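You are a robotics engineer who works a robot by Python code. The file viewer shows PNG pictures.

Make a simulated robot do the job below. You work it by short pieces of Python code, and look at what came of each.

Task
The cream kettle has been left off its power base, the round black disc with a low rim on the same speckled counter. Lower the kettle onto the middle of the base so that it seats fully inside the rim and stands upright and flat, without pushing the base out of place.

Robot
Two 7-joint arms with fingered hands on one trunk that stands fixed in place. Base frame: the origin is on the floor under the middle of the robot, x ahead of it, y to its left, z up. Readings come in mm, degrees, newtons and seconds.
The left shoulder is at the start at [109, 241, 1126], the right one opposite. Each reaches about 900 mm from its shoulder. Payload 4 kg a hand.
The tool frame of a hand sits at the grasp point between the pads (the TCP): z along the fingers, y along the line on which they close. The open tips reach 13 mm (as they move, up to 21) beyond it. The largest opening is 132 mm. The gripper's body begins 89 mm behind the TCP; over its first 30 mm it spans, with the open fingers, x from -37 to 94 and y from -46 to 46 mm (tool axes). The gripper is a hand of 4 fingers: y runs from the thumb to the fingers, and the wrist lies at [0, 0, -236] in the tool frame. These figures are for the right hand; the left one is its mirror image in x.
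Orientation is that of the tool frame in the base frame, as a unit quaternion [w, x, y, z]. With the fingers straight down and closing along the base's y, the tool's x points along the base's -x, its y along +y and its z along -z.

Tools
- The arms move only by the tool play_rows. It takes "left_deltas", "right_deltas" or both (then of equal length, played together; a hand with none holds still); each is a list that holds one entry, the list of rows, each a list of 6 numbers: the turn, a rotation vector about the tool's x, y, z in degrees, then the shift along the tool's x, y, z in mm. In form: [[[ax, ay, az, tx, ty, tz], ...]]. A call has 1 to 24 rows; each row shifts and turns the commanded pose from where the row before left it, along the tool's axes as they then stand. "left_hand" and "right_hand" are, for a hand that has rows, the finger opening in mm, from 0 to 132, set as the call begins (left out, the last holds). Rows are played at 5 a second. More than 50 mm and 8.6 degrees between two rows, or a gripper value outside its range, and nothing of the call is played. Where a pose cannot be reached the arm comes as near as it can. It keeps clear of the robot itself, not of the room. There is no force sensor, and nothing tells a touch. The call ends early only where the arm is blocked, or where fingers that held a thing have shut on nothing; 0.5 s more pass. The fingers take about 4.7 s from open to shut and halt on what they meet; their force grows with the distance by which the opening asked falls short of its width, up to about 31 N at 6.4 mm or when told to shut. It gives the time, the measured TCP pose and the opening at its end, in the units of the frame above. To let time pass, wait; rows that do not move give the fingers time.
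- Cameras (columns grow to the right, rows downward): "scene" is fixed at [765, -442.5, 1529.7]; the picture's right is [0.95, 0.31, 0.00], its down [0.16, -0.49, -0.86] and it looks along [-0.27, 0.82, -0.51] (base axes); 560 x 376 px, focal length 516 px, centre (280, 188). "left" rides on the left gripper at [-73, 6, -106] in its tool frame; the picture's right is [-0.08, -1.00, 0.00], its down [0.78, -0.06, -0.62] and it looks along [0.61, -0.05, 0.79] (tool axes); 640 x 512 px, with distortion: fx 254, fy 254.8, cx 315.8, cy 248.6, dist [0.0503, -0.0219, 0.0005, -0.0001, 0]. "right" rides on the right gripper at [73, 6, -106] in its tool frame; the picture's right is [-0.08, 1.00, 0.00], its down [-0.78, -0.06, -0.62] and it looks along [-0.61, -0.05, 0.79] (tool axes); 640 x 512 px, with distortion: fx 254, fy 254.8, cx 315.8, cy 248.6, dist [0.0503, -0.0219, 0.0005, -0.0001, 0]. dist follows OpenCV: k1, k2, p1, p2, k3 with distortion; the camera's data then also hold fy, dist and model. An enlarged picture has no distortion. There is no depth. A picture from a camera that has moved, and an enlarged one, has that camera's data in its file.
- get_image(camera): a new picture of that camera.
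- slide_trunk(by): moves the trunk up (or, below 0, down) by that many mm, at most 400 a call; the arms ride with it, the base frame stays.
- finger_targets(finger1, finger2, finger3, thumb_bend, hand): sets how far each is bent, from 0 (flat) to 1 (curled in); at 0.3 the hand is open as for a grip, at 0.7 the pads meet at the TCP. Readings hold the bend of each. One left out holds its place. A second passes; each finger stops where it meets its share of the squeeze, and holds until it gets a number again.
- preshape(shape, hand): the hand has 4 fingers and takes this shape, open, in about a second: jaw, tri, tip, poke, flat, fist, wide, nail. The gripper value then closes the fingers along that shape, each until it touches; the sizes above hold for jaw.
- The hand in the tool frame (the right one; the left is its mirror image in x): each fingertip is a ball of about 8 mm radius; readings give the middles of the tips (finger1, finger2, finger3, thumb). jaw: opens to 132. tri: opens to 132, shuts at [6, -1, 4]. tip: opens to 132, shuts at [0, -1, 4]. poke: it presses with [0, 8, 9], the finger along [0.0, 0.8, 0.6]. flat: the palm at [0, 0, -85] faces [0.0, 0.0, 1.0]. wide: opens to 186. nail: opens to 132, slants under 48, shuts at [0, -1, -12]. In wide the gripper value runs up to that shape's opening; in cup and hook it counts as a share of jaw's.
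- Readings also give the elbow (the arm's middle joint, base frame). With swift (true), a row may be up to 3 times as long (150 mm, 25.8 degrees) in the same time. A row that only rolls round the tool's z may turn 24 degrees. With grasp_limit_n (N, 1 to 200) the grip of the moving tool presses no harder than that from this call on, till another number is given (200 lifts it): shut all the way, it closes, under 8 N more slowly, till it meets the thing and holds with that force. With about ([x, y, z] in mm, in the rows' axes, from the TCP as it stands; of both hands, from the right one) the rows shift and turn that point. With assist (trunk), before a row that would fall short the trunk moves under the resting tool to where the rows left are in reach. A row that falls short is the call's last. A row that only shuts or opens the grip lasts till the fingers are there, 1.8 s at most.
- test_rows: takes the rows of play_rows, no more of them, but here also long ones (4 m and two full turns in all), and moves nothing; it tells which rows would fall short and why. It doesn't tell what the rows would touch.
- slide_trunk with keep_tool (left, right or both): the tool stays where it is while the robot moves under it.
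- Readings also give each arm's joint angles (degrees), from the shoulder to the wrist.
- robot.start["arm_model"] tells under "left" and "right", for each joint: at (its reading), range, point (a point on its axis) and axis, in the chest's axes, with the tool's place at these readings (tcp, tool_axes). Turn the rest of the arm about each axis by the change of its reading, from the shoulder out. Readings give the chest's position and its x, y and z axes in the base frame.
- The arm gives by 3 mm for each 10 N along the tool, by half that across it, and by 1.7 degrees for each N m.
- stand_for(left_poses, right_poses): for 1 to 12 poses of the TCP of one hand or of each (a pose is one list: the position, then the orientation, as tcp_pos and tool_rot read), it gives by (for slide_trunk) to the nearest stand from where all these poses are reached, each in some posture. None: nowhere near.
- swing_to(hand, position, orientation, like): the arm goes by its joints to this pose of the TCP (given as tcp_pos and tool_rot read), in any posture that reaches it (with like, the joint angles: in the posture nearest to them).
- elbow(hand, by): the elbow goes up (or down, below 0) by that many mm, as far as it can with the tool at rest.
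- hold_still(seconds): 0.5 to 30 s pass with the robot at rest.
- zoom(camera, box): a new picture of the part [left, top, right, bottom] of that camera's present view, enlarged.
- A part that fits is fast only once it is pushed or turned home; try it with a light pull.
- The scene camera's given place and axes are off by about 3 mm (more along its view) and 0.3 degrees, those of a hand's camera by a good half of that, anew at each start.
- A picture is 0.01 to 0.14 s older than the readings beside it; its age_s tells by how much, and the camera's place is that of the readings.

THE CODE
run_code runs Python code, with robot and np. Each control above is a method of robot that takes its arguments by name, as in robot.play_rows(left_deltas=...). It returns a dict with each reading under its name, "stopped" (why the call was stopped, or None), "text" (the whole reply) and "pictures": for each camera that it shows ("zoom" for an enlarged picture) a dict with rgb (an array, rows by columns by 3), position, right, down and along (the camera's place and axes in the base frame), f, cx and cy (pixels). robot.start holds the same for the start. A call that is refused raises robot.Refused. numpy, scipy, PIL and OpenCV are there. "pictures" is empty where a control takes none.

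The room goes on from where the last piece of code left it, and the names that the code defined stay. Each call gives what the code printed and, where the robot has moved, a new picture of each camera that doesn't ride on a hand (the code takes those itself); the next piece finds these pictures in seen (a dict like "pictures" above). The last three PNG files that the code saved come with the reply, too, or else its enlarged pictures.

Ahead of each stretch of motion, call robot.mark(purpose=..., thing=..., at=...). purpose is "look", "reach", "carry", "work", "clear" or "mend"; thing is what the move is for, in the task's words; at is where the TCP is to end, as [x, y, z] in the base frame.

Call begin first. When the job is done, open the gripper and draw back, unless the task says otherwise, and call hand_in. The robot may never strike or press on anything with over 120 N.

Request:
begin()

```text
The code runs in /workdir/runs/start0.
time_s: 0.0
left_tcp_pos: [510.2, 383.2, 1133.9]
left_tool_rot: [0.001, 0.0, 1.0, 0.0]
left_grip_width: 132.0
left_shape: jaw
left_bend: [0.3, 0.3, 0.3, 0.3]
left_fingertips: [[-22.6, 73.9, 4.9], [-0.2, 73.1, 5.7], [23.4, 73.9, 5.0], [-0.5, -75.4, 3.1]]
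left_joint angles: [169.0, -13.2, -40.2, 95.1, 26.0, -75.2, 48.1]
left_elbow: [268.6, 181.6, 1425.7]
right_tcp_pos: [458.5, -36.9, 1224.6]
right_tool_rot: [-0.001, 0.0, 1.0, -0.001]
right_grip_width: 132.0
right_shape: jaw
right_bend: [0.3, 0.3, 0.3, 0.3]
right_fingertips: [[22.9, 74.0, 4.9], [0.4, 73.9, 4.9], [-22.4, 74.4, 5.5], [-0.1, -74.9, 3.9]]
right_joint angles: [169.6, 11.5, 57.2, 85.8, -25.9, -90.1, -36.3]
right_elbow: [258.8, -284.7, 1432.0]
trunk travel left (down, up): [-142.0, 209.0]
chest position: [88.5, 0.3, 1131.3]
chest axes: [[0.9736, 0.0004, -0.2282], [-0.0004, 1.0, 0.0], [0.2282, 0.0001, 0.9736]]
at 0 s; pictures: scene
```

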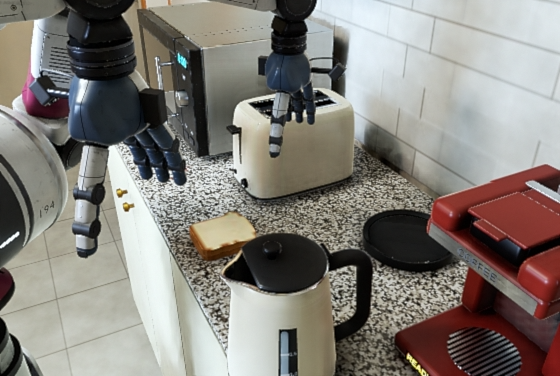

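```python
from PIL import Image
import json
print(robot.start.keys())
print(robot.start['arm_model'])
def save(p,name,s=1):
    im=Image.fromarray(np.asarray(p['rgb']).astype(np.uint8))
    if s!=1: im=im.resize((int(im.width*s),int(im.height*s)),Image.LANCZOS)
    im.save(name)
P={}
for c in ['scene','left','right']:
    r=robot.get_image(camera=c)
    p=r['pictures'][c]; P[c]=p
    print(c,{k:v for k,v in p.items() if k!='rgb'})
    save(p,c+'.png',2)
```

```text
dict_keys(['stopped', 'text', 'time_s', 'left_tcp_pos', 'left_tool_rot', 'left_grip_width', 'left_shape', 'left_bend', 'left_fingertips', 'left_joint angles', 'left_elbow', 'right_tcp_pos', 'right_tool_rot', 'right_grip_width', 'right_shape', 'right_bend', 'right_fingertips', 'right_joint angles', 'right_elbow', 'trunk travel left (down, up)', 'chest position', 'chest axes', 'pictures', 'arm_model'])
{'left': {'at': [169.04, -13.22, -40.17, 95.08, 25.97, -75.16, 48.11], 'range': [[-66.0, 170.0], [-23.0, 147.0], [-147.0, 147.0], [2.0, 144.0], [-164.0, 164.0], [-115.0, 115.0], [-172.0, 172.0]], 'point': [[20.0, 170.2, 0.0], [20.0, 241.2, 0.0], [39.1, 217.6, 98.4], [107.2, 181.8, 328.0], [191.8, 242.1, 348.3], [355.3, 381.2, 330.0], [367.8, 381.2, 276.5]], 'axis': [[0.0, -1.0, 0.0], [-0.9818, 0.0, 0.1901], [-0.1851, 0.2286, -0.9558], [-0.6001, 0.7439, 0.2942], [-0.7588, -0.6458, 0.0851], [0.6504, -0.7441, 0.1524], [-0.2282, -0.0001, 0.9736]], 'slides': [False, False, False, False, False, False, False], 'tcp': [409.2, 381.2, 99.9], 'tool_axes': [[-0.9736, -0.0004, -0.2282], [-0.0004, 1.0, 0.0], [0.2282, 0.0001, -0.9736]]}, 'right': {'at': [169.56, 11.55, 57.19, 85.81, -25.87, -90.15, -36.25], 'range': [[-66.0, 170.0], [-23.0, 147.0], [-147.0, 147.0], [2.0, 144.0], [-164.0, 164.0], [-115.0, 115.0], [-172.0, 172.0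]], 'point': [[20.0, -170.2, 0.0], [20.0, -241.2, 0.0], [38.3, -261.8, 99.2], [98.1, -284.8, 332.7], [160.5, -211.0, 375.8], [284.3, -37.2, 405.4], [296.9, -37.2, 351.8]], 'axis': [[0.0, -1.0, 0.0], [0.9834, 0.0, -0.1812], [0.1776, -0.2002, 0.9635], [-0.8069, 0.5308, 0.259], [0.5748, 0.8067, 0.1375], [0.7854, -0.591, 0.1842], [0.2283, 0.0, -0.9736]], 'slides': [False, False, False, False, False, False, False], 'tcp': [338.3, -37.2, 175.3], 'tool_axes': [[-0.9736, -0.0004, -0.2283], [-0.0004, 1.0, -0.0001], [0.2283, 0.0, -0.9736]]}}
scene {'position': array([ 765. , -442.5, 1529.7]), 'right': array([0.9511, 0.3089, 0.    ]), 'down': array([ 0.1587, -0.4888, -0.8579]), 'along': array([-0.265 ,  0.8159, -0.5139]), 'f': 516.5, 'cx': 280.0, 'cy': 188.0, 'age_s': 0.118}
left {'position': array([ 583.4,  387.5, 1239.4]), 'right': array([ 0.0797, -0.9968,  0.001 ]), 'down': array([-0.7851, -0.0622,  0.6162]), 'along': array([-0.6142, -0.0499, -0.7876]), 'f': 254.0, 'cx': 315.8, 'cy': 248.6, 'fy': 254.8, 'dist': array([ 0.0503, -0.0219,  0.0005, -0.0001,  0.    ]), 'model': 'radial', 'age_s': 0.106}
right {'position': array([ 385.2,  -31.9, 1331.5]), 'right': array([7.510e-02, 9.972e-01, 8.000e-04]), 'down': array([ 0.785 , -0.0597,  0.6166]), 'along': array([ 0.6149, -0.0456, -0.7873]), 'f': 254.0, 'cx': 315.8, 'cy': 248.6, 'fy': 254.8, 'dist': array([ 0.0503, -0.0219,  0.0005, -0.0001,  0.    ]), 'model': 'radial', 'age_s': 0.104}
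at 0 s; pictures: scene.png, left.png, right.png
```

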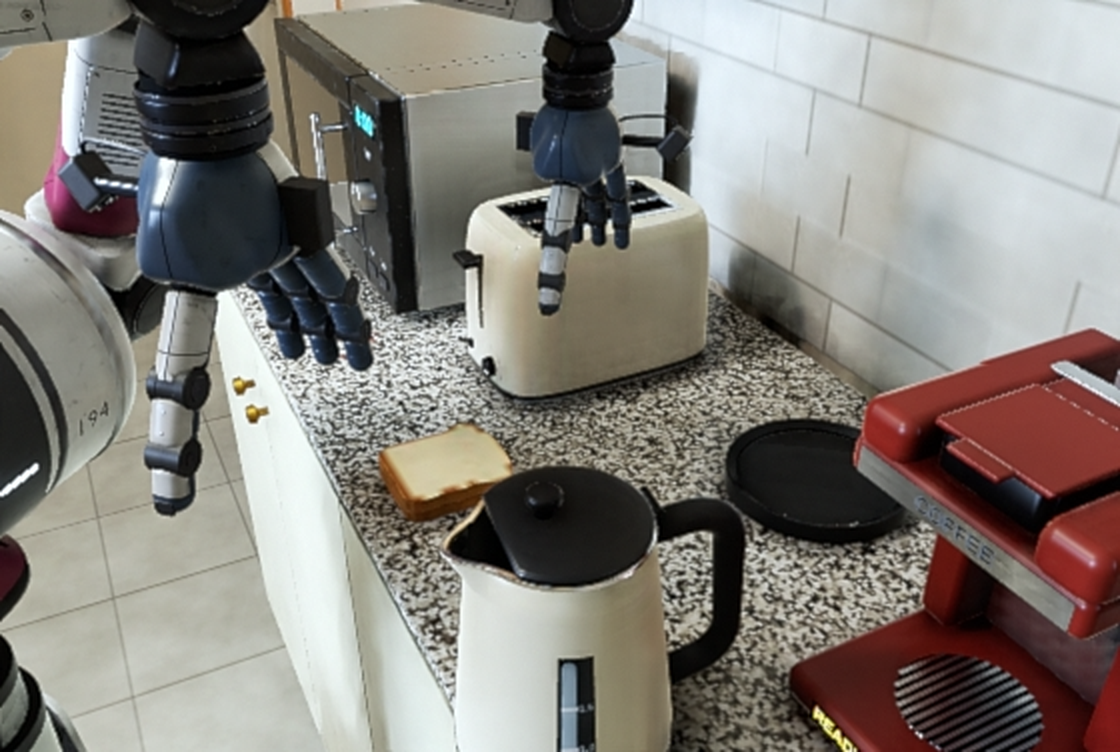

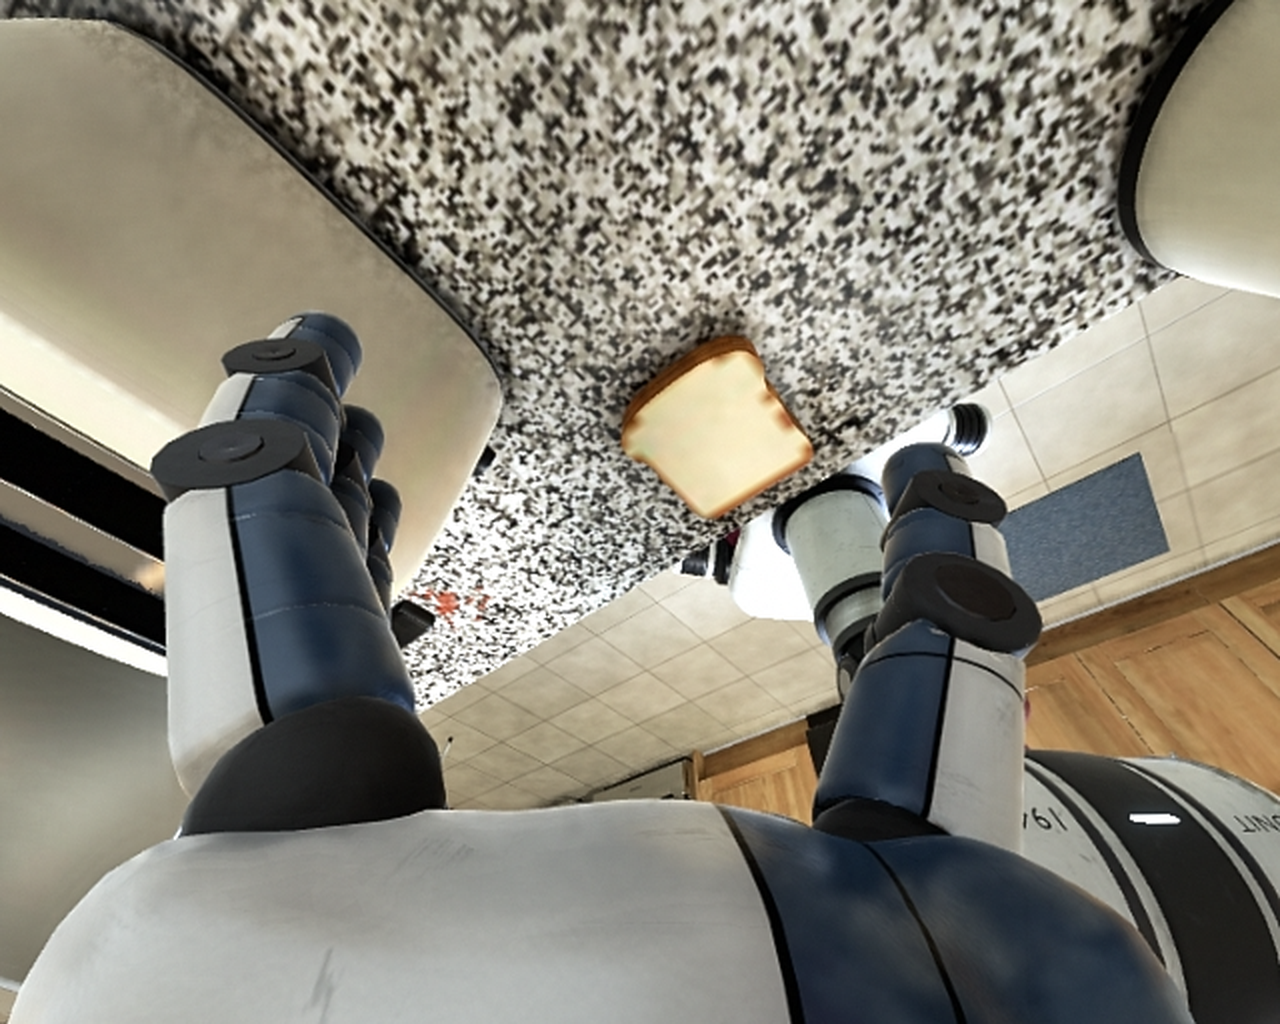

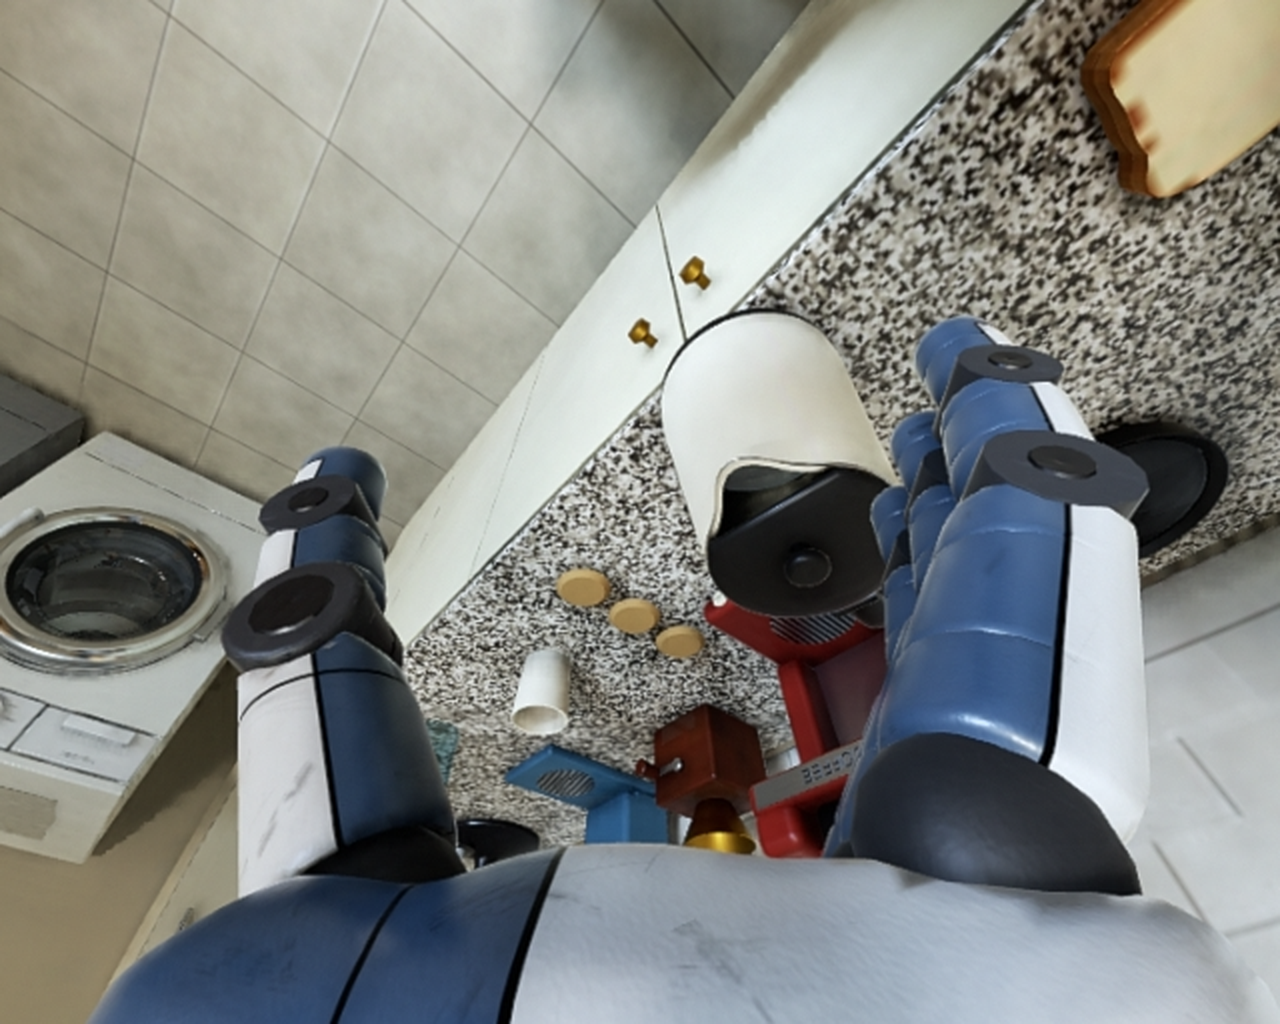

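```python
Z={}
def zoom(c,box,name):
    r=robot.zoom(camera=c,box=box); p=r['pictures']['zoom']; Z[name]=p; save(p,name+'.png')
    print(name,p['rgb'].shape,{k:v for k,v in p.items() if k!='rgb'})
    return p
zoom('scene',[205,215,385,376],'zk')
zoom('scene',[350,190,470,285],'zb')
zoom('right',[300,130,480,330],'zr')
```

```text
zk (376, 560, 3) {'position': array([ 765. , -442.5, 1529.7]), 'right': array([0.9511, 0.3089, 0.    ]), 'down': array([ 0.1587, -0.4888, -0.8579]), 'along': array([-0.265 ,  0.8159, -0.5139]), 'f': 1206.3, 'cx': 245.0, 'cy': -63.1, 'age_s': 0.118}
zb (376, 560, 3) {'position': array([ 765. , -442.5, 1529.7]), 'right': array([0.9511, 0.3089, 0.    ]), 'down': array([ 0.1587, -0.4888, -0.8579]), 'along': array([-0.265 ,  0.8159, -0.5139]), 'f': 2044.4, 'cx': -234.5, 'cy': -7.9, 'age_s': 0.118}
zr (512, 640, 3) {'position': array([ 385.2,  -31.9, 1331.5]), 'right': array([7.510e-02, 9.972e-01, 8.000e-04]), 'down': array([ 0.785 , -0.0597,  0.6166]), 'along': array([ 0.6149, -0.0456, -0.7873]), 'f': 657.4, 'cx': 131.4, 'cy': 303.0, 'age_s': 0.104}
at 0 s; pictures: zk.png, zb.png, zr.png
```

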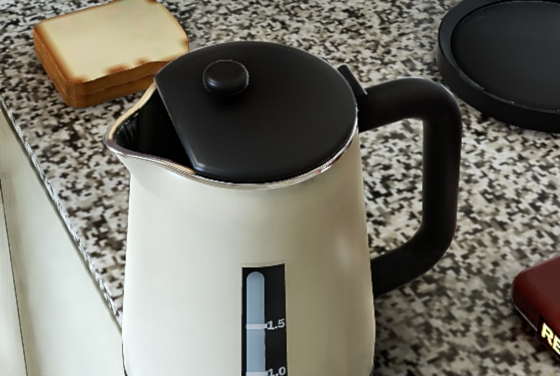

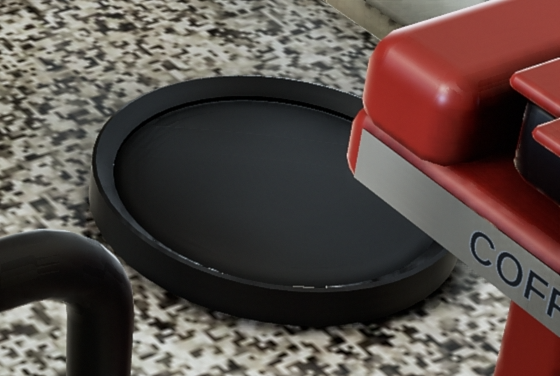

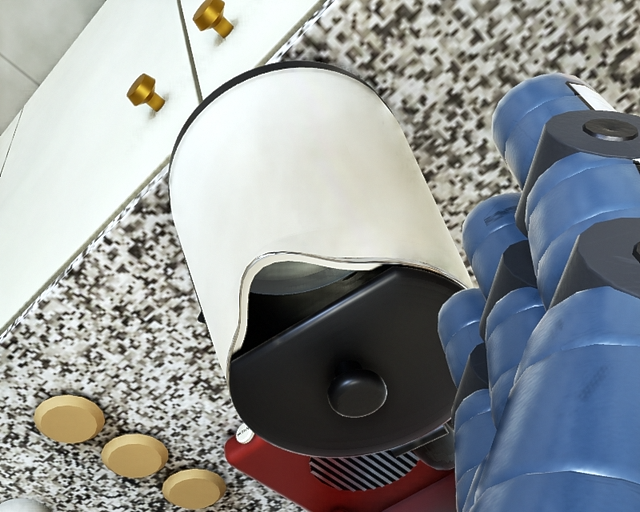

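```python
import cv2
from scipy.spatial.transform import Rotation as Rot
from scipy.optimize import least_squares
np.set_printoptions(precision=1,suppress=True)
def ray(p,u,v):
    fy=p.get('fy',p['f'])
    if p.get('dist') is not None:
        K=np.array([[p['f'],0,p['cx']],[0,fy,p['cy']],[0,0,1]])
        x,y=cv2.undistortPoints(np.array([[[u,v]]],float),K,np.array(p['dist'],float))[0,0]
    else:
        x=(u-p['cx'])/p['f'];y=(v-p['cy'])/fy
    d=np.array(p['along'])+x*np.array(p['right'])+y*np.array(p['down'])
    return np.array(p['position'],float),d/np.linalg.norm(d)
def proj(p,X):
    X=np.atleast_2d(X)-np.array(p['position'])
    z=X@np.array(p['along']);x=X@np.array(p['right'])/z;y=X@np.array(p['down'])/z
    if p.get('dist') is not None:
        k1,k2,p1,p2,k3=p['dist'];r2=x*x+y*y;f=1+k1*r2+k2*r2**2+k3*r2**3
        x,y=x*f+2*p1*x*y+p2*(r2+2*x*x),y*f+p1*(r2+2*y*y)+2*p2*x*y
    return np.stack([p['cx']+p['f']*x,p['cy']+p.get('fy',p['f'])*y],1)
def tri(*rs):
    A=np.zeros((3,3));b=np.zeros(3)
    for o,d in rs:
        M=np.eye(3)-np.outer(d,d);A+=M;b+=M@o
    X=np.linalg.solve(A,b)
    return X,[round(float(np.linalg.norm(np.cross(X-o,d))),1) for o,d in rs]
def onz(r,z):
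    o,d=r;return o+d*(z-o[2])/d[2]
print('knob',tri(ray(Z['zk'],226,73),ray(Z['zr'],358,394)))
print('spout',tri(ray(Z['zk'],105,141),ray(Z['zr'],252,260)))
print('lid corner near cam',tri(ray(Z['zk'],196,172),ray(Z['zr'],232,358)))
print('lid corner far',tri(ray(Z['zk'],155,76),ray(Z['zr'],388,264)))
zoom('scene',[180,200,270,270],'zbread')
zoom('left',[300,155,420,270],'zlbread')
zoom('right',[500,180,640,310],'zrb')
```

```text
knob (array([ 595.2,   48.8, 1133.9]), [1.0, 1.0])
spout (array([ 541.5,    5.9, 1106.7]), [0.7, 0.7])
lid corner near cam (array([ 595.8,   -1.5, 1106.6]), [1.0, 1.0])
lid corner far (array([ 547. ,   62.3, 1109.2]), [0.5, 0.5])
zbread (376, 560, 3) {'position': array([ 765. , -442.5, 1529.7]), 'right': array([1. , 0.3, 0. ]), 'down': array([ 0.2, -0.5, -0.9]), 'along': array([-0.3,  0.8, -0.5]), 'f': 2774.5, 'cx': 575.4, 'cy': -64.5, 'age_s': 0.118}
zlbread (512, 640, 3) {'position': array([ 583.4,  387.5, 1239.4]), 'right': array([ 0.1, -1. ,  0. ]), 'down': array([-0.8, -0.1,  0.6]), 'along': array([-0.6, -0. , -0.8]), 'f': 1139.8, 'cx': 123.5, 'cy': 416.1, 'age_s': 0.106}
zrb (512, 640, 3) {'position': array([ 385.2,  -31.9, 1331.5]), 'right': array([0.1, 1. , 0. ]), 'down': array([ 0.8, -0.1,  0.6]), 'along': array([ 0.6, -0. , -0.8]), 'f': 1025.2, 'cx': -683.3, 'cy': 270.2, 'age_s': 0.104}
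at 0 s; pictures: zbread.png, zlbread.png, zrb.png
```

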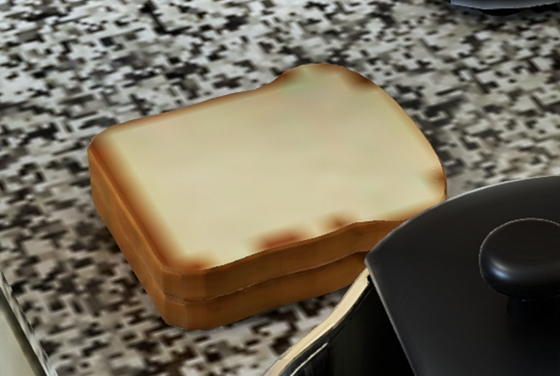

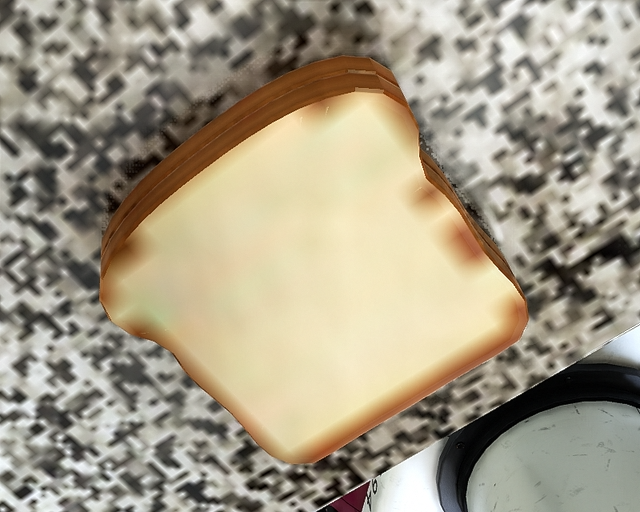

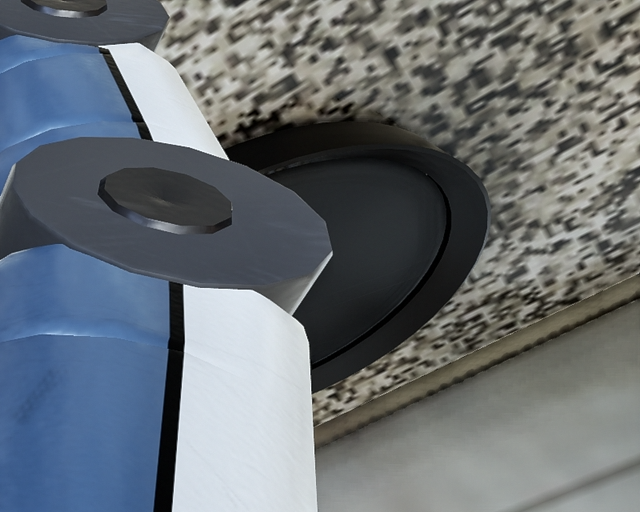

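```python
np.set_printoptions(precision=3,suppress=True)
print('bread',tri(ray(Z['zbread'],178,272),ray(Z['zlbread'],523,322)),tri(ray(Z['zbread'],92,142),ray(Z['zlbread'],295,461)))
def ortho(p,z,x0,x1,y0,y1,s=1.0):
    xs=np.arange(x0,x1,s);ys=np.arange(y1,y0,-s)
    X,Y=np.meshgrid(xs,ys)
    uv=proj(p,np.stack([X.ravel(),Y.ravel(),np.full(X.size,z)],1)).astype(np.float32)
    return cv2.remap(np.asarray(p['rgb']).astype(np.uint8),uv[:,0].reshape(X.shape)-0.0,uv[:,1].reshape(X.shape)-0.0,cv2.INTER_LINEAR)
def ncc(a,b):
    a=cv2.GaussianBlur(a.mean(2),(0,0),1.5)-cv2.GaussianBlur(a.mean(2),(0,0),8);b=cv2.GaussianBlur(b.mean(2),(0,0),1.5)-cv2.GaussianBlur(b.mean(2),(0,0),8)
    return (a*b).sum()/np.sqrt((a*a).sum()*(b*b).sum())
for z in range(880,950,3):
    box=(480,560,260,380)
    box2=(450,520,150,240)
    print(z,round(ncc(ortho(P['scene'],z,*box),ortho(P['left'],z,*box)),2),round(ncc(ortho(P['right'],z,*box),ortho(P['left'],z,*box)),2),round(ncc(ortho(P['right'],z,*box2),ortho(P['left'],z,*box2)),2))
```

```text
bread (array([395.414, 244.484, 934.534]), [1.4, 1.4]) (array([331.65 , 306.685, 934.06 ]), [1.2, 1.2])
880 0.04 -0.08 0.01
883 -0.01 -0.05 0.04
886 -0.07 -0.05 0.08
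889 -0.08 -0.06 0.09
892 -0.05 -0.03 0.07
895 0.02 0.03 0.06
898 0.1 0.03 0.01
901 0.1 0.01 -0.03
904 0.01 -0.02 -0.05
907 -0.02 -0.1 -0.03
910 0.02 0.08 0.4
913 0.02 0.75 0.98
916 -0.02 0.83 0.44
919 -0.07 0.18 0.01
922 -0.04 -0.04 -0.02
925 0.0 0.02 -0.0
928 -0.02 0.05 0.05
931 -0.03 0.07 0.12
934 -0.01 0.06 0.12
937 -0.02 -0.02 0.03
940 -0.0 -0.04 -0.01
943 0.01 -0.05 -0.01
946 -0.03 -0.05 -0.03
949 0.01 -0.06 -0.14
at 0 s; pictures: none, as the robot has not moved
```

```python
box=(300,950,-100,600)
zs=zoom('scene',[220,170,440,318],'zs')
ims=[ortho(q,914,*box) for q in (P['scene'],P['left'],P['right'])]
for n,im in zip('slr',ims):
    im=im.copy()
    for x in range(300,950,100): cv2.line(im,(x-300,0),(x-300,700),(0,255,0),1);cv2.putText(im,str(x),(x-298,12),0,0.4,(255,255,0))
    for y in range(-100,601,100): cv2.line(im,(0,600-y),(650,600-y),(0,255,0),1);cv2.putText(im,str(y),(2,598-y),0,0.4,(255,255,0))
    Image.fromarray(im).resize((975,1050)).save('o'+n+'.png')
```

```text
zs (376, 560, 3) {'position': array([ 765. , -442.5, 1529.7]), 'right': array([0.951, 0.309, 0.   ]), 'down': array([ 0.159, -0.489, -0.858]), 'along': array([-0.265,  0.816, -0.514]), 'f': 1312.3, 'cx': 153.0, 'cy': 45.7, 'age_s': 0.118}
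at 0 s; pictures: os.png, ol.png, or.png
```

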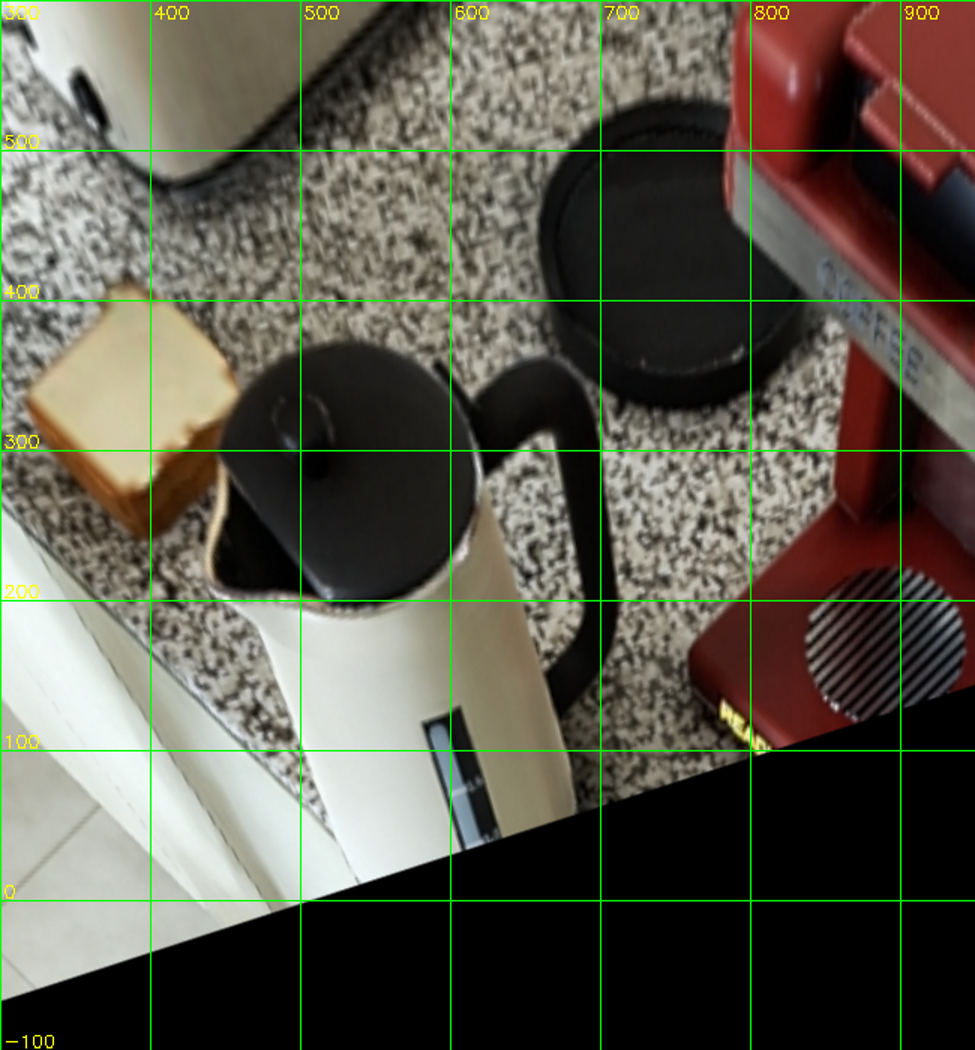

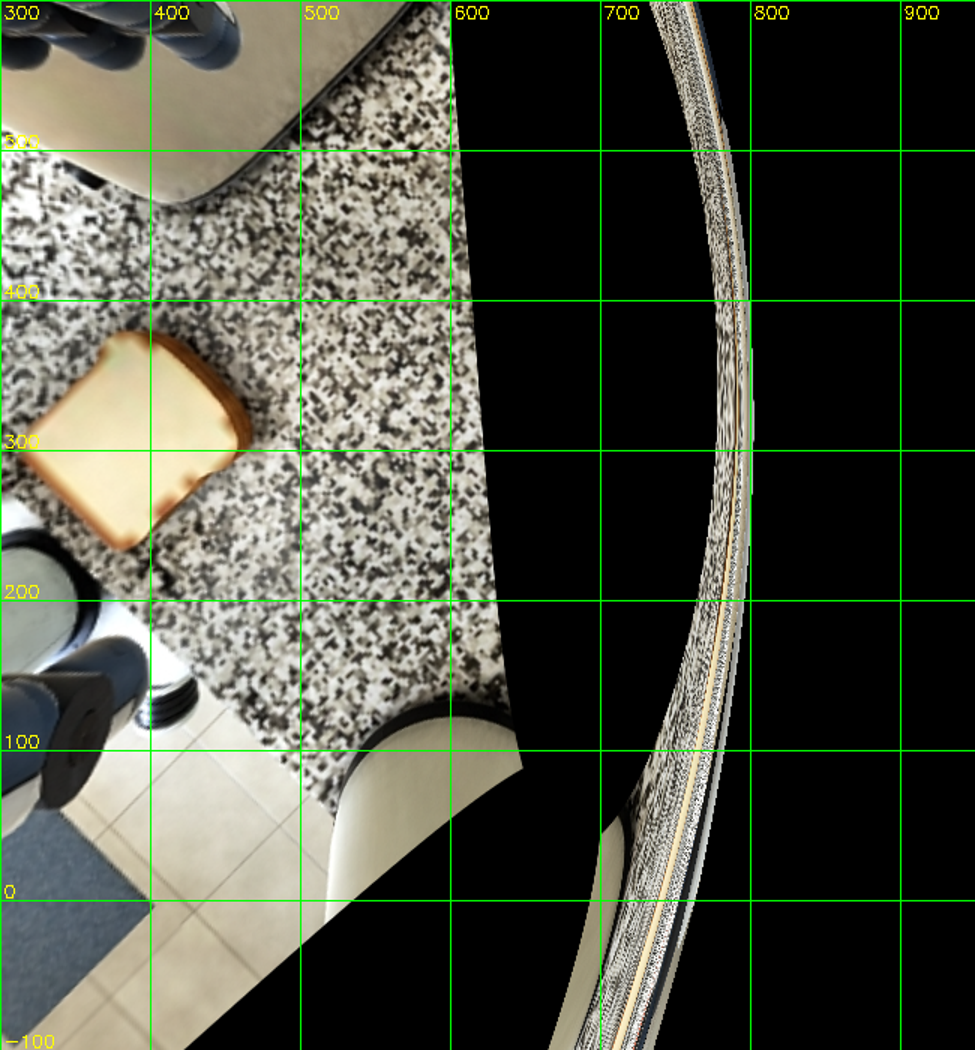

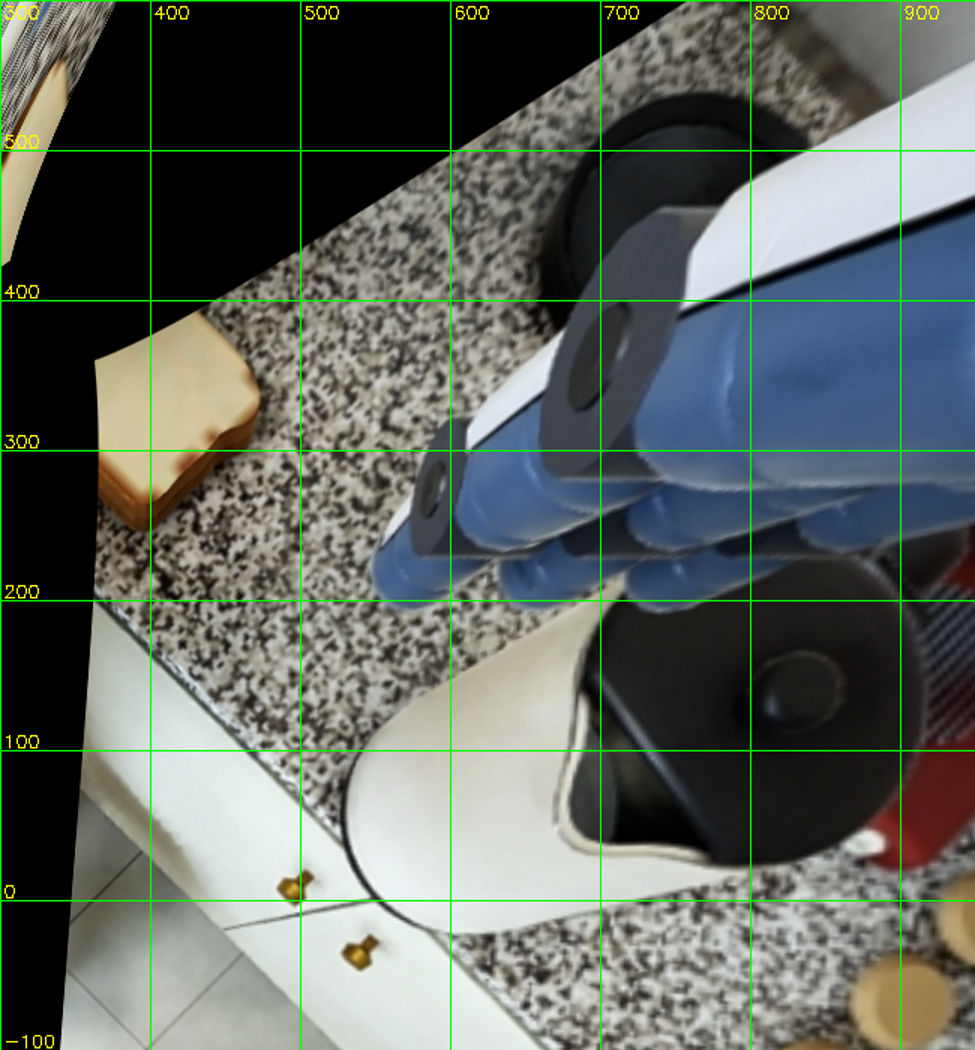

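```python
def ortho(p,z,x0,x1,y0,y1,s=1.0):
    xs=np.arange(x0,x1,s);ys=np.arange(y1,y0,-s)
    X,Y=np.meshgrid(xs,ys)
    uv=proj(p,np.stack([X.ravel(),Y.ravel(),np.full(X.size,z)],1)).astype(np.float32)-0.5
    return cv2.remap(np.asarray(p['rgb']).astype(np.uint8),uv[:,0].reshape(X.shape),uv[:,1].reshape(X.shape),cv2.INTER_LINEAR)
def zq(c,box):
    return robot.zoom(camera=c,box=[float(b) for b in box])['pictures']['zoom']
def zat(c,X,half=45,pp=None):
    pp=pp or P[c]
    u,v=proj(pp,X)[0];H,W=pp['rgb'].shape[:2]
    b=[max(0,u-half),max(0,v-half),min(W,u+half),min(H,v+half)]
    return zq(c,[int(x) for x in b])
def hp(a):
    a=a.astype(np.float32).mean(2);return cv2.GaussianBlur(a,(0,0),2)-cv2.GaussianBlur(a,(0,0),14)
def match(pa,pb,x,y,z=914,h=25,m=20,s=0.5):
    A=hp(ortho(pa,z,x-h,x+h,y-h,y+h,s));B=hp(ortho(pb,z,x-h-m,x+h+m,y-h-m,y+h+m,s))
    R=cv2.matchTemplate(B,A,cv2.TM_CCOEFF_NORMED);_,mx,_,l=cv2.minMaxLoc(R)
    return np.array([l[0]*s-m,-(l[1]*s-m)]),round(mx,2)
M=[]
for x,y,cs in [(500,400,'rls'),(560,420,'rls'),(620,440,'rs'),(660,510,'rs'),(740,565,'rs'),(440,180,'rls'),(470,140,'rl'),(560,200,'rl'),(520,300,'rl'),(560,500,'ls'),(350,430,'ls'),(450,430,'ls'),(620,400,'rs')]:
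    nm={'r':'right','l':'left','s':'scene'}
    pp={c:zat(nm[c],[x,y,914]) for c in cs}
    for c in cs[1:]:
        d,q=match(pp[cs[0]],pp[c],x,y,h=20)
        M.append((x,y,cs[0],c,d,q));print(x,y,cs[0],c,d,q)
```

```text
500 400 r l [-1. -4.] 0.97
500 400 r s [ 4.5 -9.5] 0.94
560 420 r l [-2.  -4.5] 0.97
560 420 r s [  4. -10.] 0.97
620 440 r s [  4. -10.] 0.98
660 510 r s [  4.  -10.5] 0.91
740 565 r s [  3.5 -11. ] 0.94
440 180 r l [ 0.  -0.5] 0.98
440 180 r s [ 4.5 -8. ] 0.97
470 140 r l [-0.5 -0. ] 0.98
560 200 r l [-1.5 -0.5] 0.66
520 300 r l [-1.5 -2. ] 0.97
560 500 l s [ 6.5 -4.5] 0.97
350 430 l s [ 4.  -5.5] 0.98
450 430 l s [ 5. -5.] 0.98
620 400 r s [ 4.  -9.5] 0.98
at 0 s; pictures: 038_zoom.png, 039_zoom.png, 040_zoom.png
```

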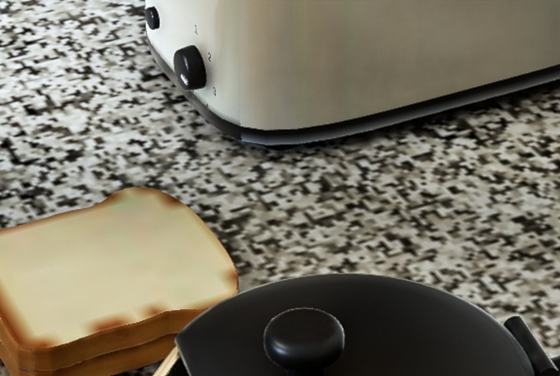

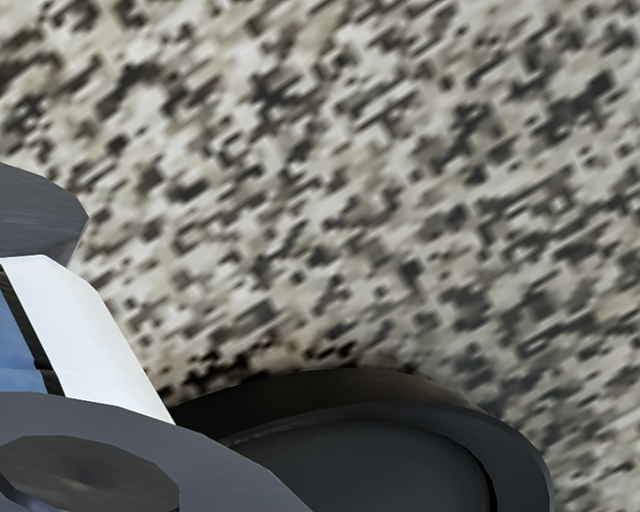

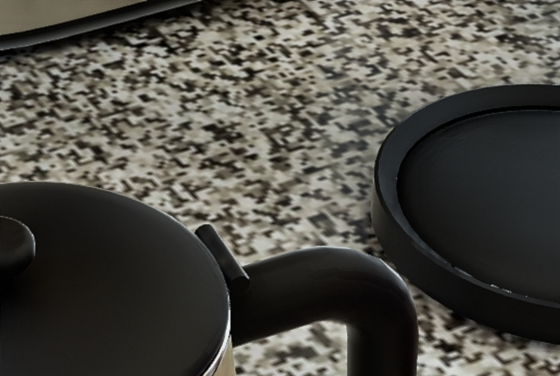

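```python
def corr(p,e):
    # e: rotvec deg (cam axes), shift mm (cam axes)
    q=dict(p);B=np.stack([p['right'],p['down'],p['along']],1)
    B2=B@Rot.from_rotvec(np.radians(e[:3])).as_matrix()
    q['right'],q['down'],q['along']=B2.T;q['position']=np.array(p['position'])+B@e[3:6];return q
nm={'r':'right','l':'left','s':'scene'}
obs=[]
for x,y,a,b,d,q in M:
    if q<0.85: continue
    obs.append((a,proj(P[nm[a]],[x,y,914])[0],b,proj(P[nm[b]],[x+d[0],y+d[1],914])[0]))
pairs=[((226,73),(358,394)),((105,141),(252,260)),((196,172),(232,358)),((155,76),(388,264))]
def res(v):
    E={'s':v[0:6],'l':v[6:12],'r':v[12:18]};z=v[18];r=[]
    C={k:corr(P[nm[k]],E[k]) for k in E}
    for a,ua,b,ub in obs:
        r+=list((onz(ray(C[a],*ua),z)-onz(ray(C[b],*ub),z))[:2]/0.4)
    for a,b in pairs:
        r.append(tri(ray(corr(Z['zk'],E['s']),*a),ray(corr(Z['zr'],E['r']),*b))[1][0]*0)
    r+=list(E['s']/[.2,.2,.2,2,2,4])+list(E['l']/[.12,.12,.12,1.2,1.2,2])+list(E['r']/[.12,.12,.12,1.2,1.2,2])
    return np.array(r)
s=least_squares(res,np.r_[np.zeros(18),914]);print(s.x,s.cost,np.sqrt(np.diag(np.linalg.inv(s.jac.T@s.jac))))
E={'scene':s.x[:6],'left':s.x[6:12],'right':s.x[12:18]};ZC=s.x[18]
for c in P: print(c,onz(ray(corr(P[c],E[c]),*proj(P[c],[600,420,914])[0]),ZC))
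zoom('scene',[300,235,390,350],'zh')
zoom('scene',[355,200,460,275],'zb')
zoom('scene',[380,150,560,376],'zc')
for n in ['zh','zb','zc']: save(Z[n],n+'.png',2)
```

```text
[  0.1    -0.104   0.006  -0.376  -0.747   5.179   0.019  -0.043  -0.03
  -0.518   0.002  -3.34    0.     -0.104  -0.072  -1.074  -0.831   1.501
 912.171] 5.94147434054483 [0.076 0.092 0.064 1.541 1.519 2.563 0.109 0.096 0.082 1.132 1.035 1.226
 0.09  0.087 0.085 1.035 1.034 1.337 1.635]
scene [595.577 426.75  912.171]
left [602.311 421.449 912.171]
right [599.678 416.996 912.171]
zh (376, 560, 3) {'position': array([ 765. , -442.5, 1529.7]), 'right': array([0.951, 0.309, 0.   ]), 'down': array([ 0.159, -0.489, -0.858]), 'along': array([-0.265,  0.816, -0.514]), 'f': 1688.8, 'cx': 67.5, 'cy': -153.7, 'age_s': 0.118}
zb (376, 560, 3) {'position': array([ 765. , -442.5, 1529.7]), 'right': array([0.951, 0.309, 0.   ]), 'down': array([ 0.159, -0.489, -0.858]), 'along': array([-0.265,  0.816, -0.514]), 'f': 2589.5, 'cx': -359.2, 'cy': -60.2, 'age_s': 0.118}
zc (376, 560, 3) {'position': array([ 765. , -442.5, 1529.7]), 'right': array([0.951, 0.309, 0.   ]), 'down': array([ 0.159, -0.489, -0.858]), 'along': array([-0.265,  0.816, -0.514]), 'f': 859.4, 'cx': 94.2, 'cy': 63.2, 'age_s': 0.118}
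at 0 s; pictures: zh.png, zb.png, zc.png
```

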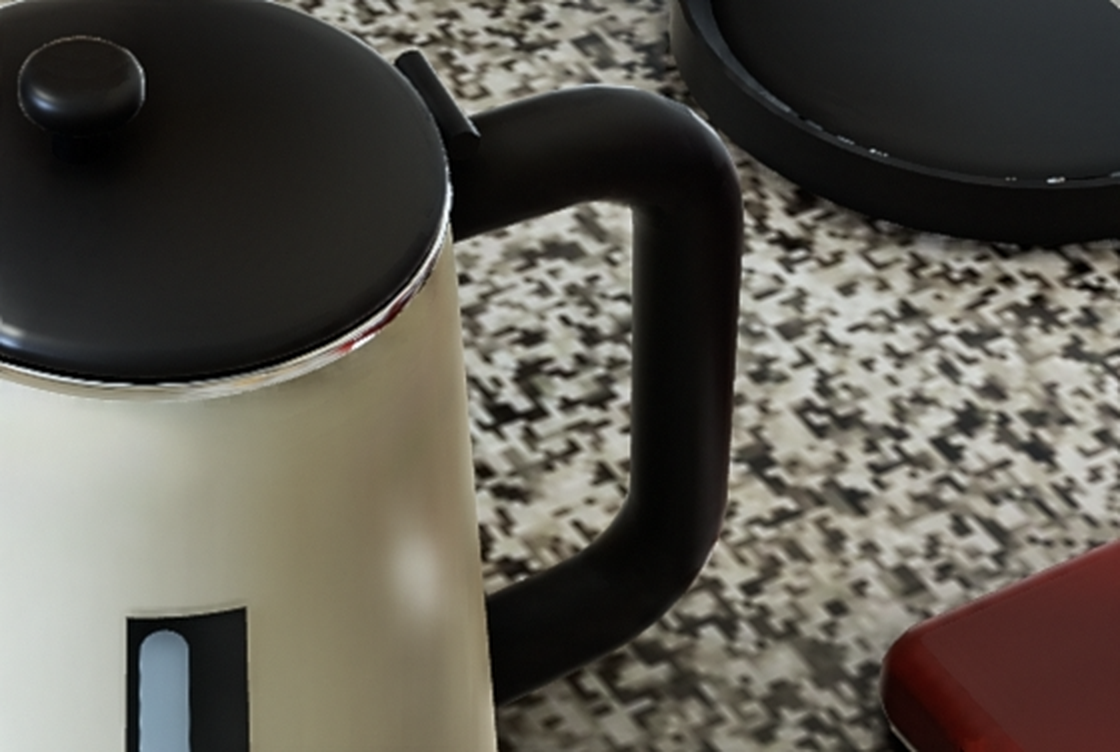

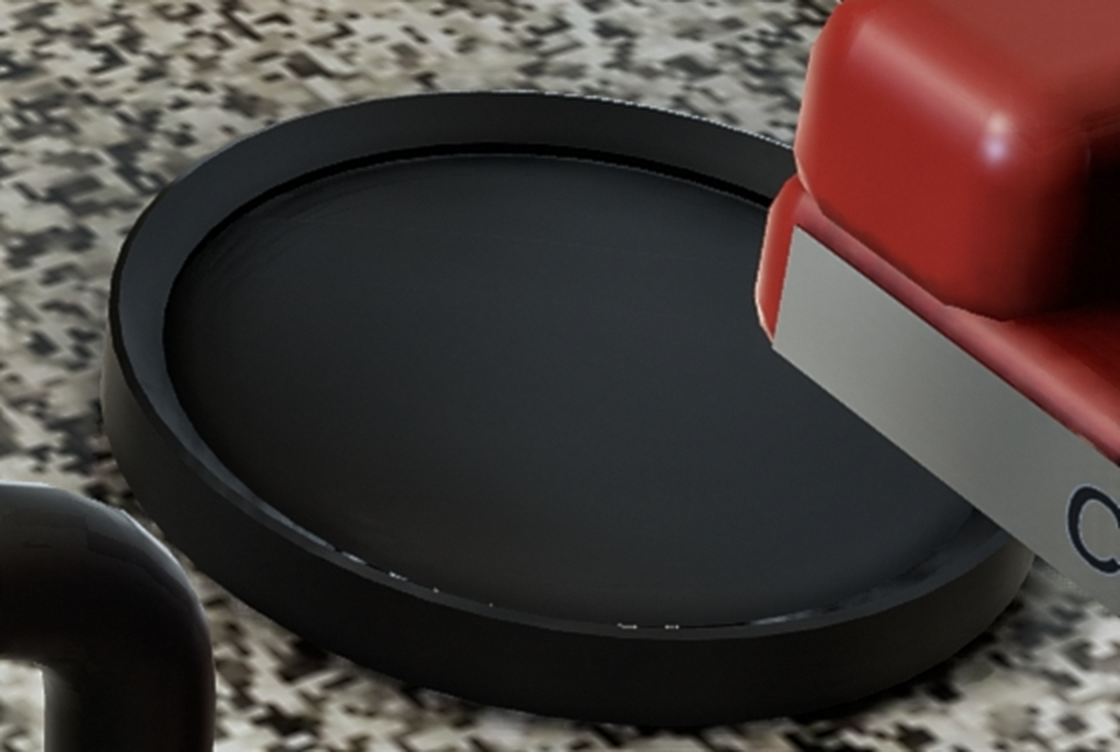

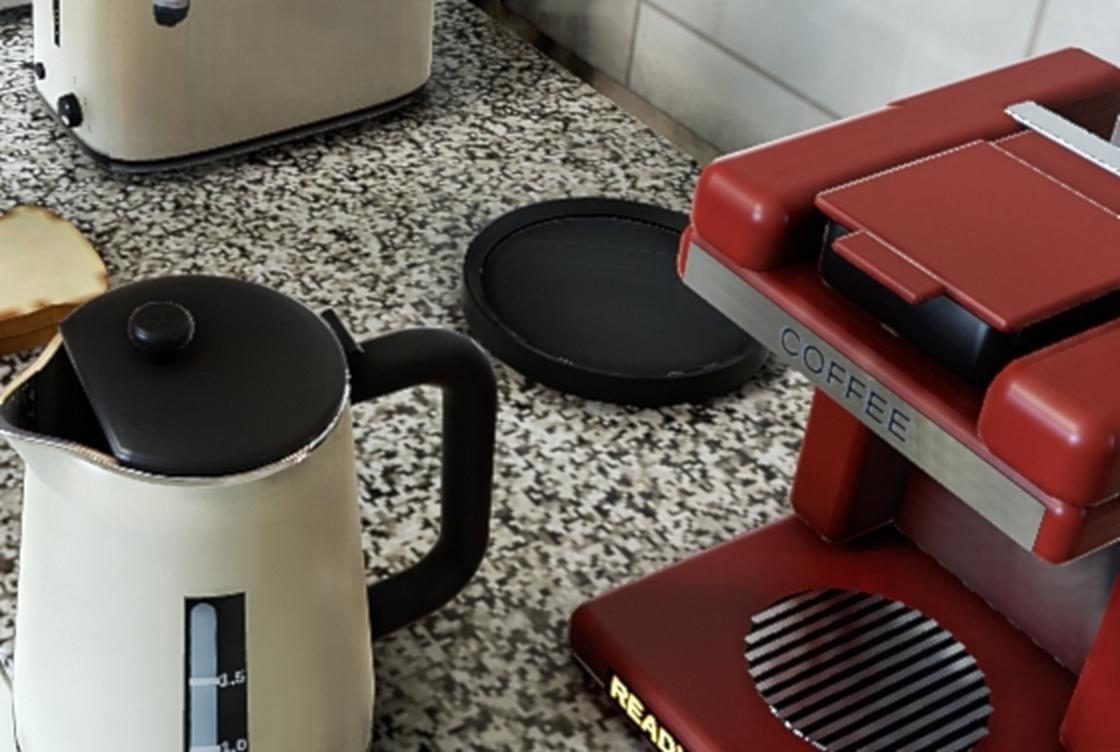

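```python
np.set_printoptions(precision=1,suppress=True)
cS=lambda p:corr(p,E['scene']);cR=lambda p:corr(p,E['right']);cL=lambda p:corr(p,E['left'])
ZC=912.5
zb=cS(Z['zb']);zrb=cR(Z['zrb'])
top=[(111,290),(125,240),(165,187),(240,139),(340,106),(430,93),(520,91),(620,101),(700,117),(790,145),(135,400),(200,480),(300,552),(420,605),(560,634),(700,641),(830,628),(920,598),(1000,545)]
bot=[(130,500),(230,602),(330,655),(420,688),(520,711),(680,727),(800,715),(900,683),(980,635),(1025,580)]
inn=[(165,330),(180,272),(240,213),(340,172),(440,156),(540,155),(640,171),(750,204),(185,405)]
topr=[(490,220),(483,185),(455,159),(472,272),(430,319),(380,357),(325,387)]
botr=[(240,143),(290,126),(340,120),(390,124),(420,135)]
def f(v):
    cx,cy,Rt,h,Rb=v;r=[]
    for u in top: r.append(np.linalg.norm(onz(ray(zb,u[0]/2,u[1]/2),ZC+h)[:2]-[cx,cy])-Rt)
    for u in bot: r.append(np.linalg.norm(onz(ray(zb,u[0]/2,u[1]/2),ZC)[:2]-[cx,cy])-Rb)
    for u in topr: r.append(np.linalg.norm(onz(ray(zrb,*u),ZC+h)[:2]-[cx,cy])-Rt)
    for u in botr: r.append(np.linalg.norm(onz(ray(zrb,*u),ZC)[:2]-[cx,cy])-Rb)
    return np.array(r)
s=least_squares(f,[750,420,88,20,88]);print(s.x,s.fun)
BASE=s.x
def circ(pts):
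    pts=np.array(pts)[:,:2]
    s=least_squares(lambda v:np.linalg.norm(pts-v[:2],axis=1)-v[2],np.r_[pts.mean(0),70]);return s.x,np.abs(s.fun).max()
for h in (8,10,12,14,16): print(h,circ([onz(ray(zb,u[0]/2,u[1]/2),ZC+h) for u in inn]))
zk=cS(Z['zk']);zr=cR(Z['zr'])
for a,b in pairs: print(tri(ray(zk,*a),ray(zr,*b)))
print('hinge',tri(ray(zk,363,92),ray(zr,392,456)))
zoom('left',[530,0,640,150],'zlk')
zoom('right',[320,140,440,230],'zrk')
zoom('right',[340,220,460,330],'zrt')
```

```text
[748.  418.6  90.4  20.6  89.8] [-0.4 -0.1  0.1 -0.1 -0.1  0.   0.3  0.5  0.8  1.2 -0.3  0.   0.8  1.4
  0.3 -0.4  0.1 -0.2 -0.6  1.2  1.3  0.1 -0.5 -1.2 -0.5 -0.3 -0.4  0.2
  0.5 -0.6 -0.9 -1.3  0.4 -0.2 -0.4 -0.4 -1.   0.3 -0.1  0.   0.3]
8 (array([745.7, 427.1,  77.3]), np.float64(0.7204715535950044))
10 (array([745.8, 424.2,  77. ]), np.float64(0.7180983768485305))
12 (array([745.8, 421.4,  76.8]), np.float64(0.7157252007525017))
14 (array([745.9, 418.5,  76.5]), np.float64(0.7133520239485307))
16 (array([745.9, 415.7,  76.3]), np.float64(0.7109788478107788))
(array([ 593.2,   47.3, 1135.8]), [0.8, 0.8])
(array([ 539.9,    4.8, 1109.3]), [0.9, 0.9])
(array([ 593.7,   -2.4, 1109. ]), [0.7, 0.7])
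(array([ 545.4,   60.4, 1111.7]), [2.2, 2.2])
hinge (array([ 661.4,   79. , 1115.7]), [0.9, 0.9])
zlk (512, 640, 3) {'position': array([ 583.4,  387.5, 1239.4]), 'right': array([ 0.1, -1. ,  0. ]), 'down': array([-0.8, -0.1,  0.6]), 'along': array([-0.6, -0. , -0.8]), 'f': 815.9, 'cx': -475.0, 'cy': 819.3, 'age_s': 0.106}
zrk (512, 640, 3) {'position': array([ 385.2,  -31.9, 1331.5]), 'right': array([0.1, 1. , 0. ]), 'down': array([ 0.8, -0.1,  0.6]), 'along': array([ 0.6, -0. , -0.8]), 'f': 1369.5, 'cx': -22.6, 'cy': 595.1, 'age_s': 0.104}
zrt (512, 640, 3) {'position': array([ 385.2,  -31.9, 1331.5]), 'right': array([0.1, 1. , 0. ]), 'down': array([ 0.8, -0.1,  0.6]), 'along': array([ 0.6, -0. , -0.8]), 'f': 1191.4, 'cx': -70.0, 'cy': 133.4, 'age_s': 0.104}
at 0 s; pictures: zlk.png, zrk.png, zrt.png
```

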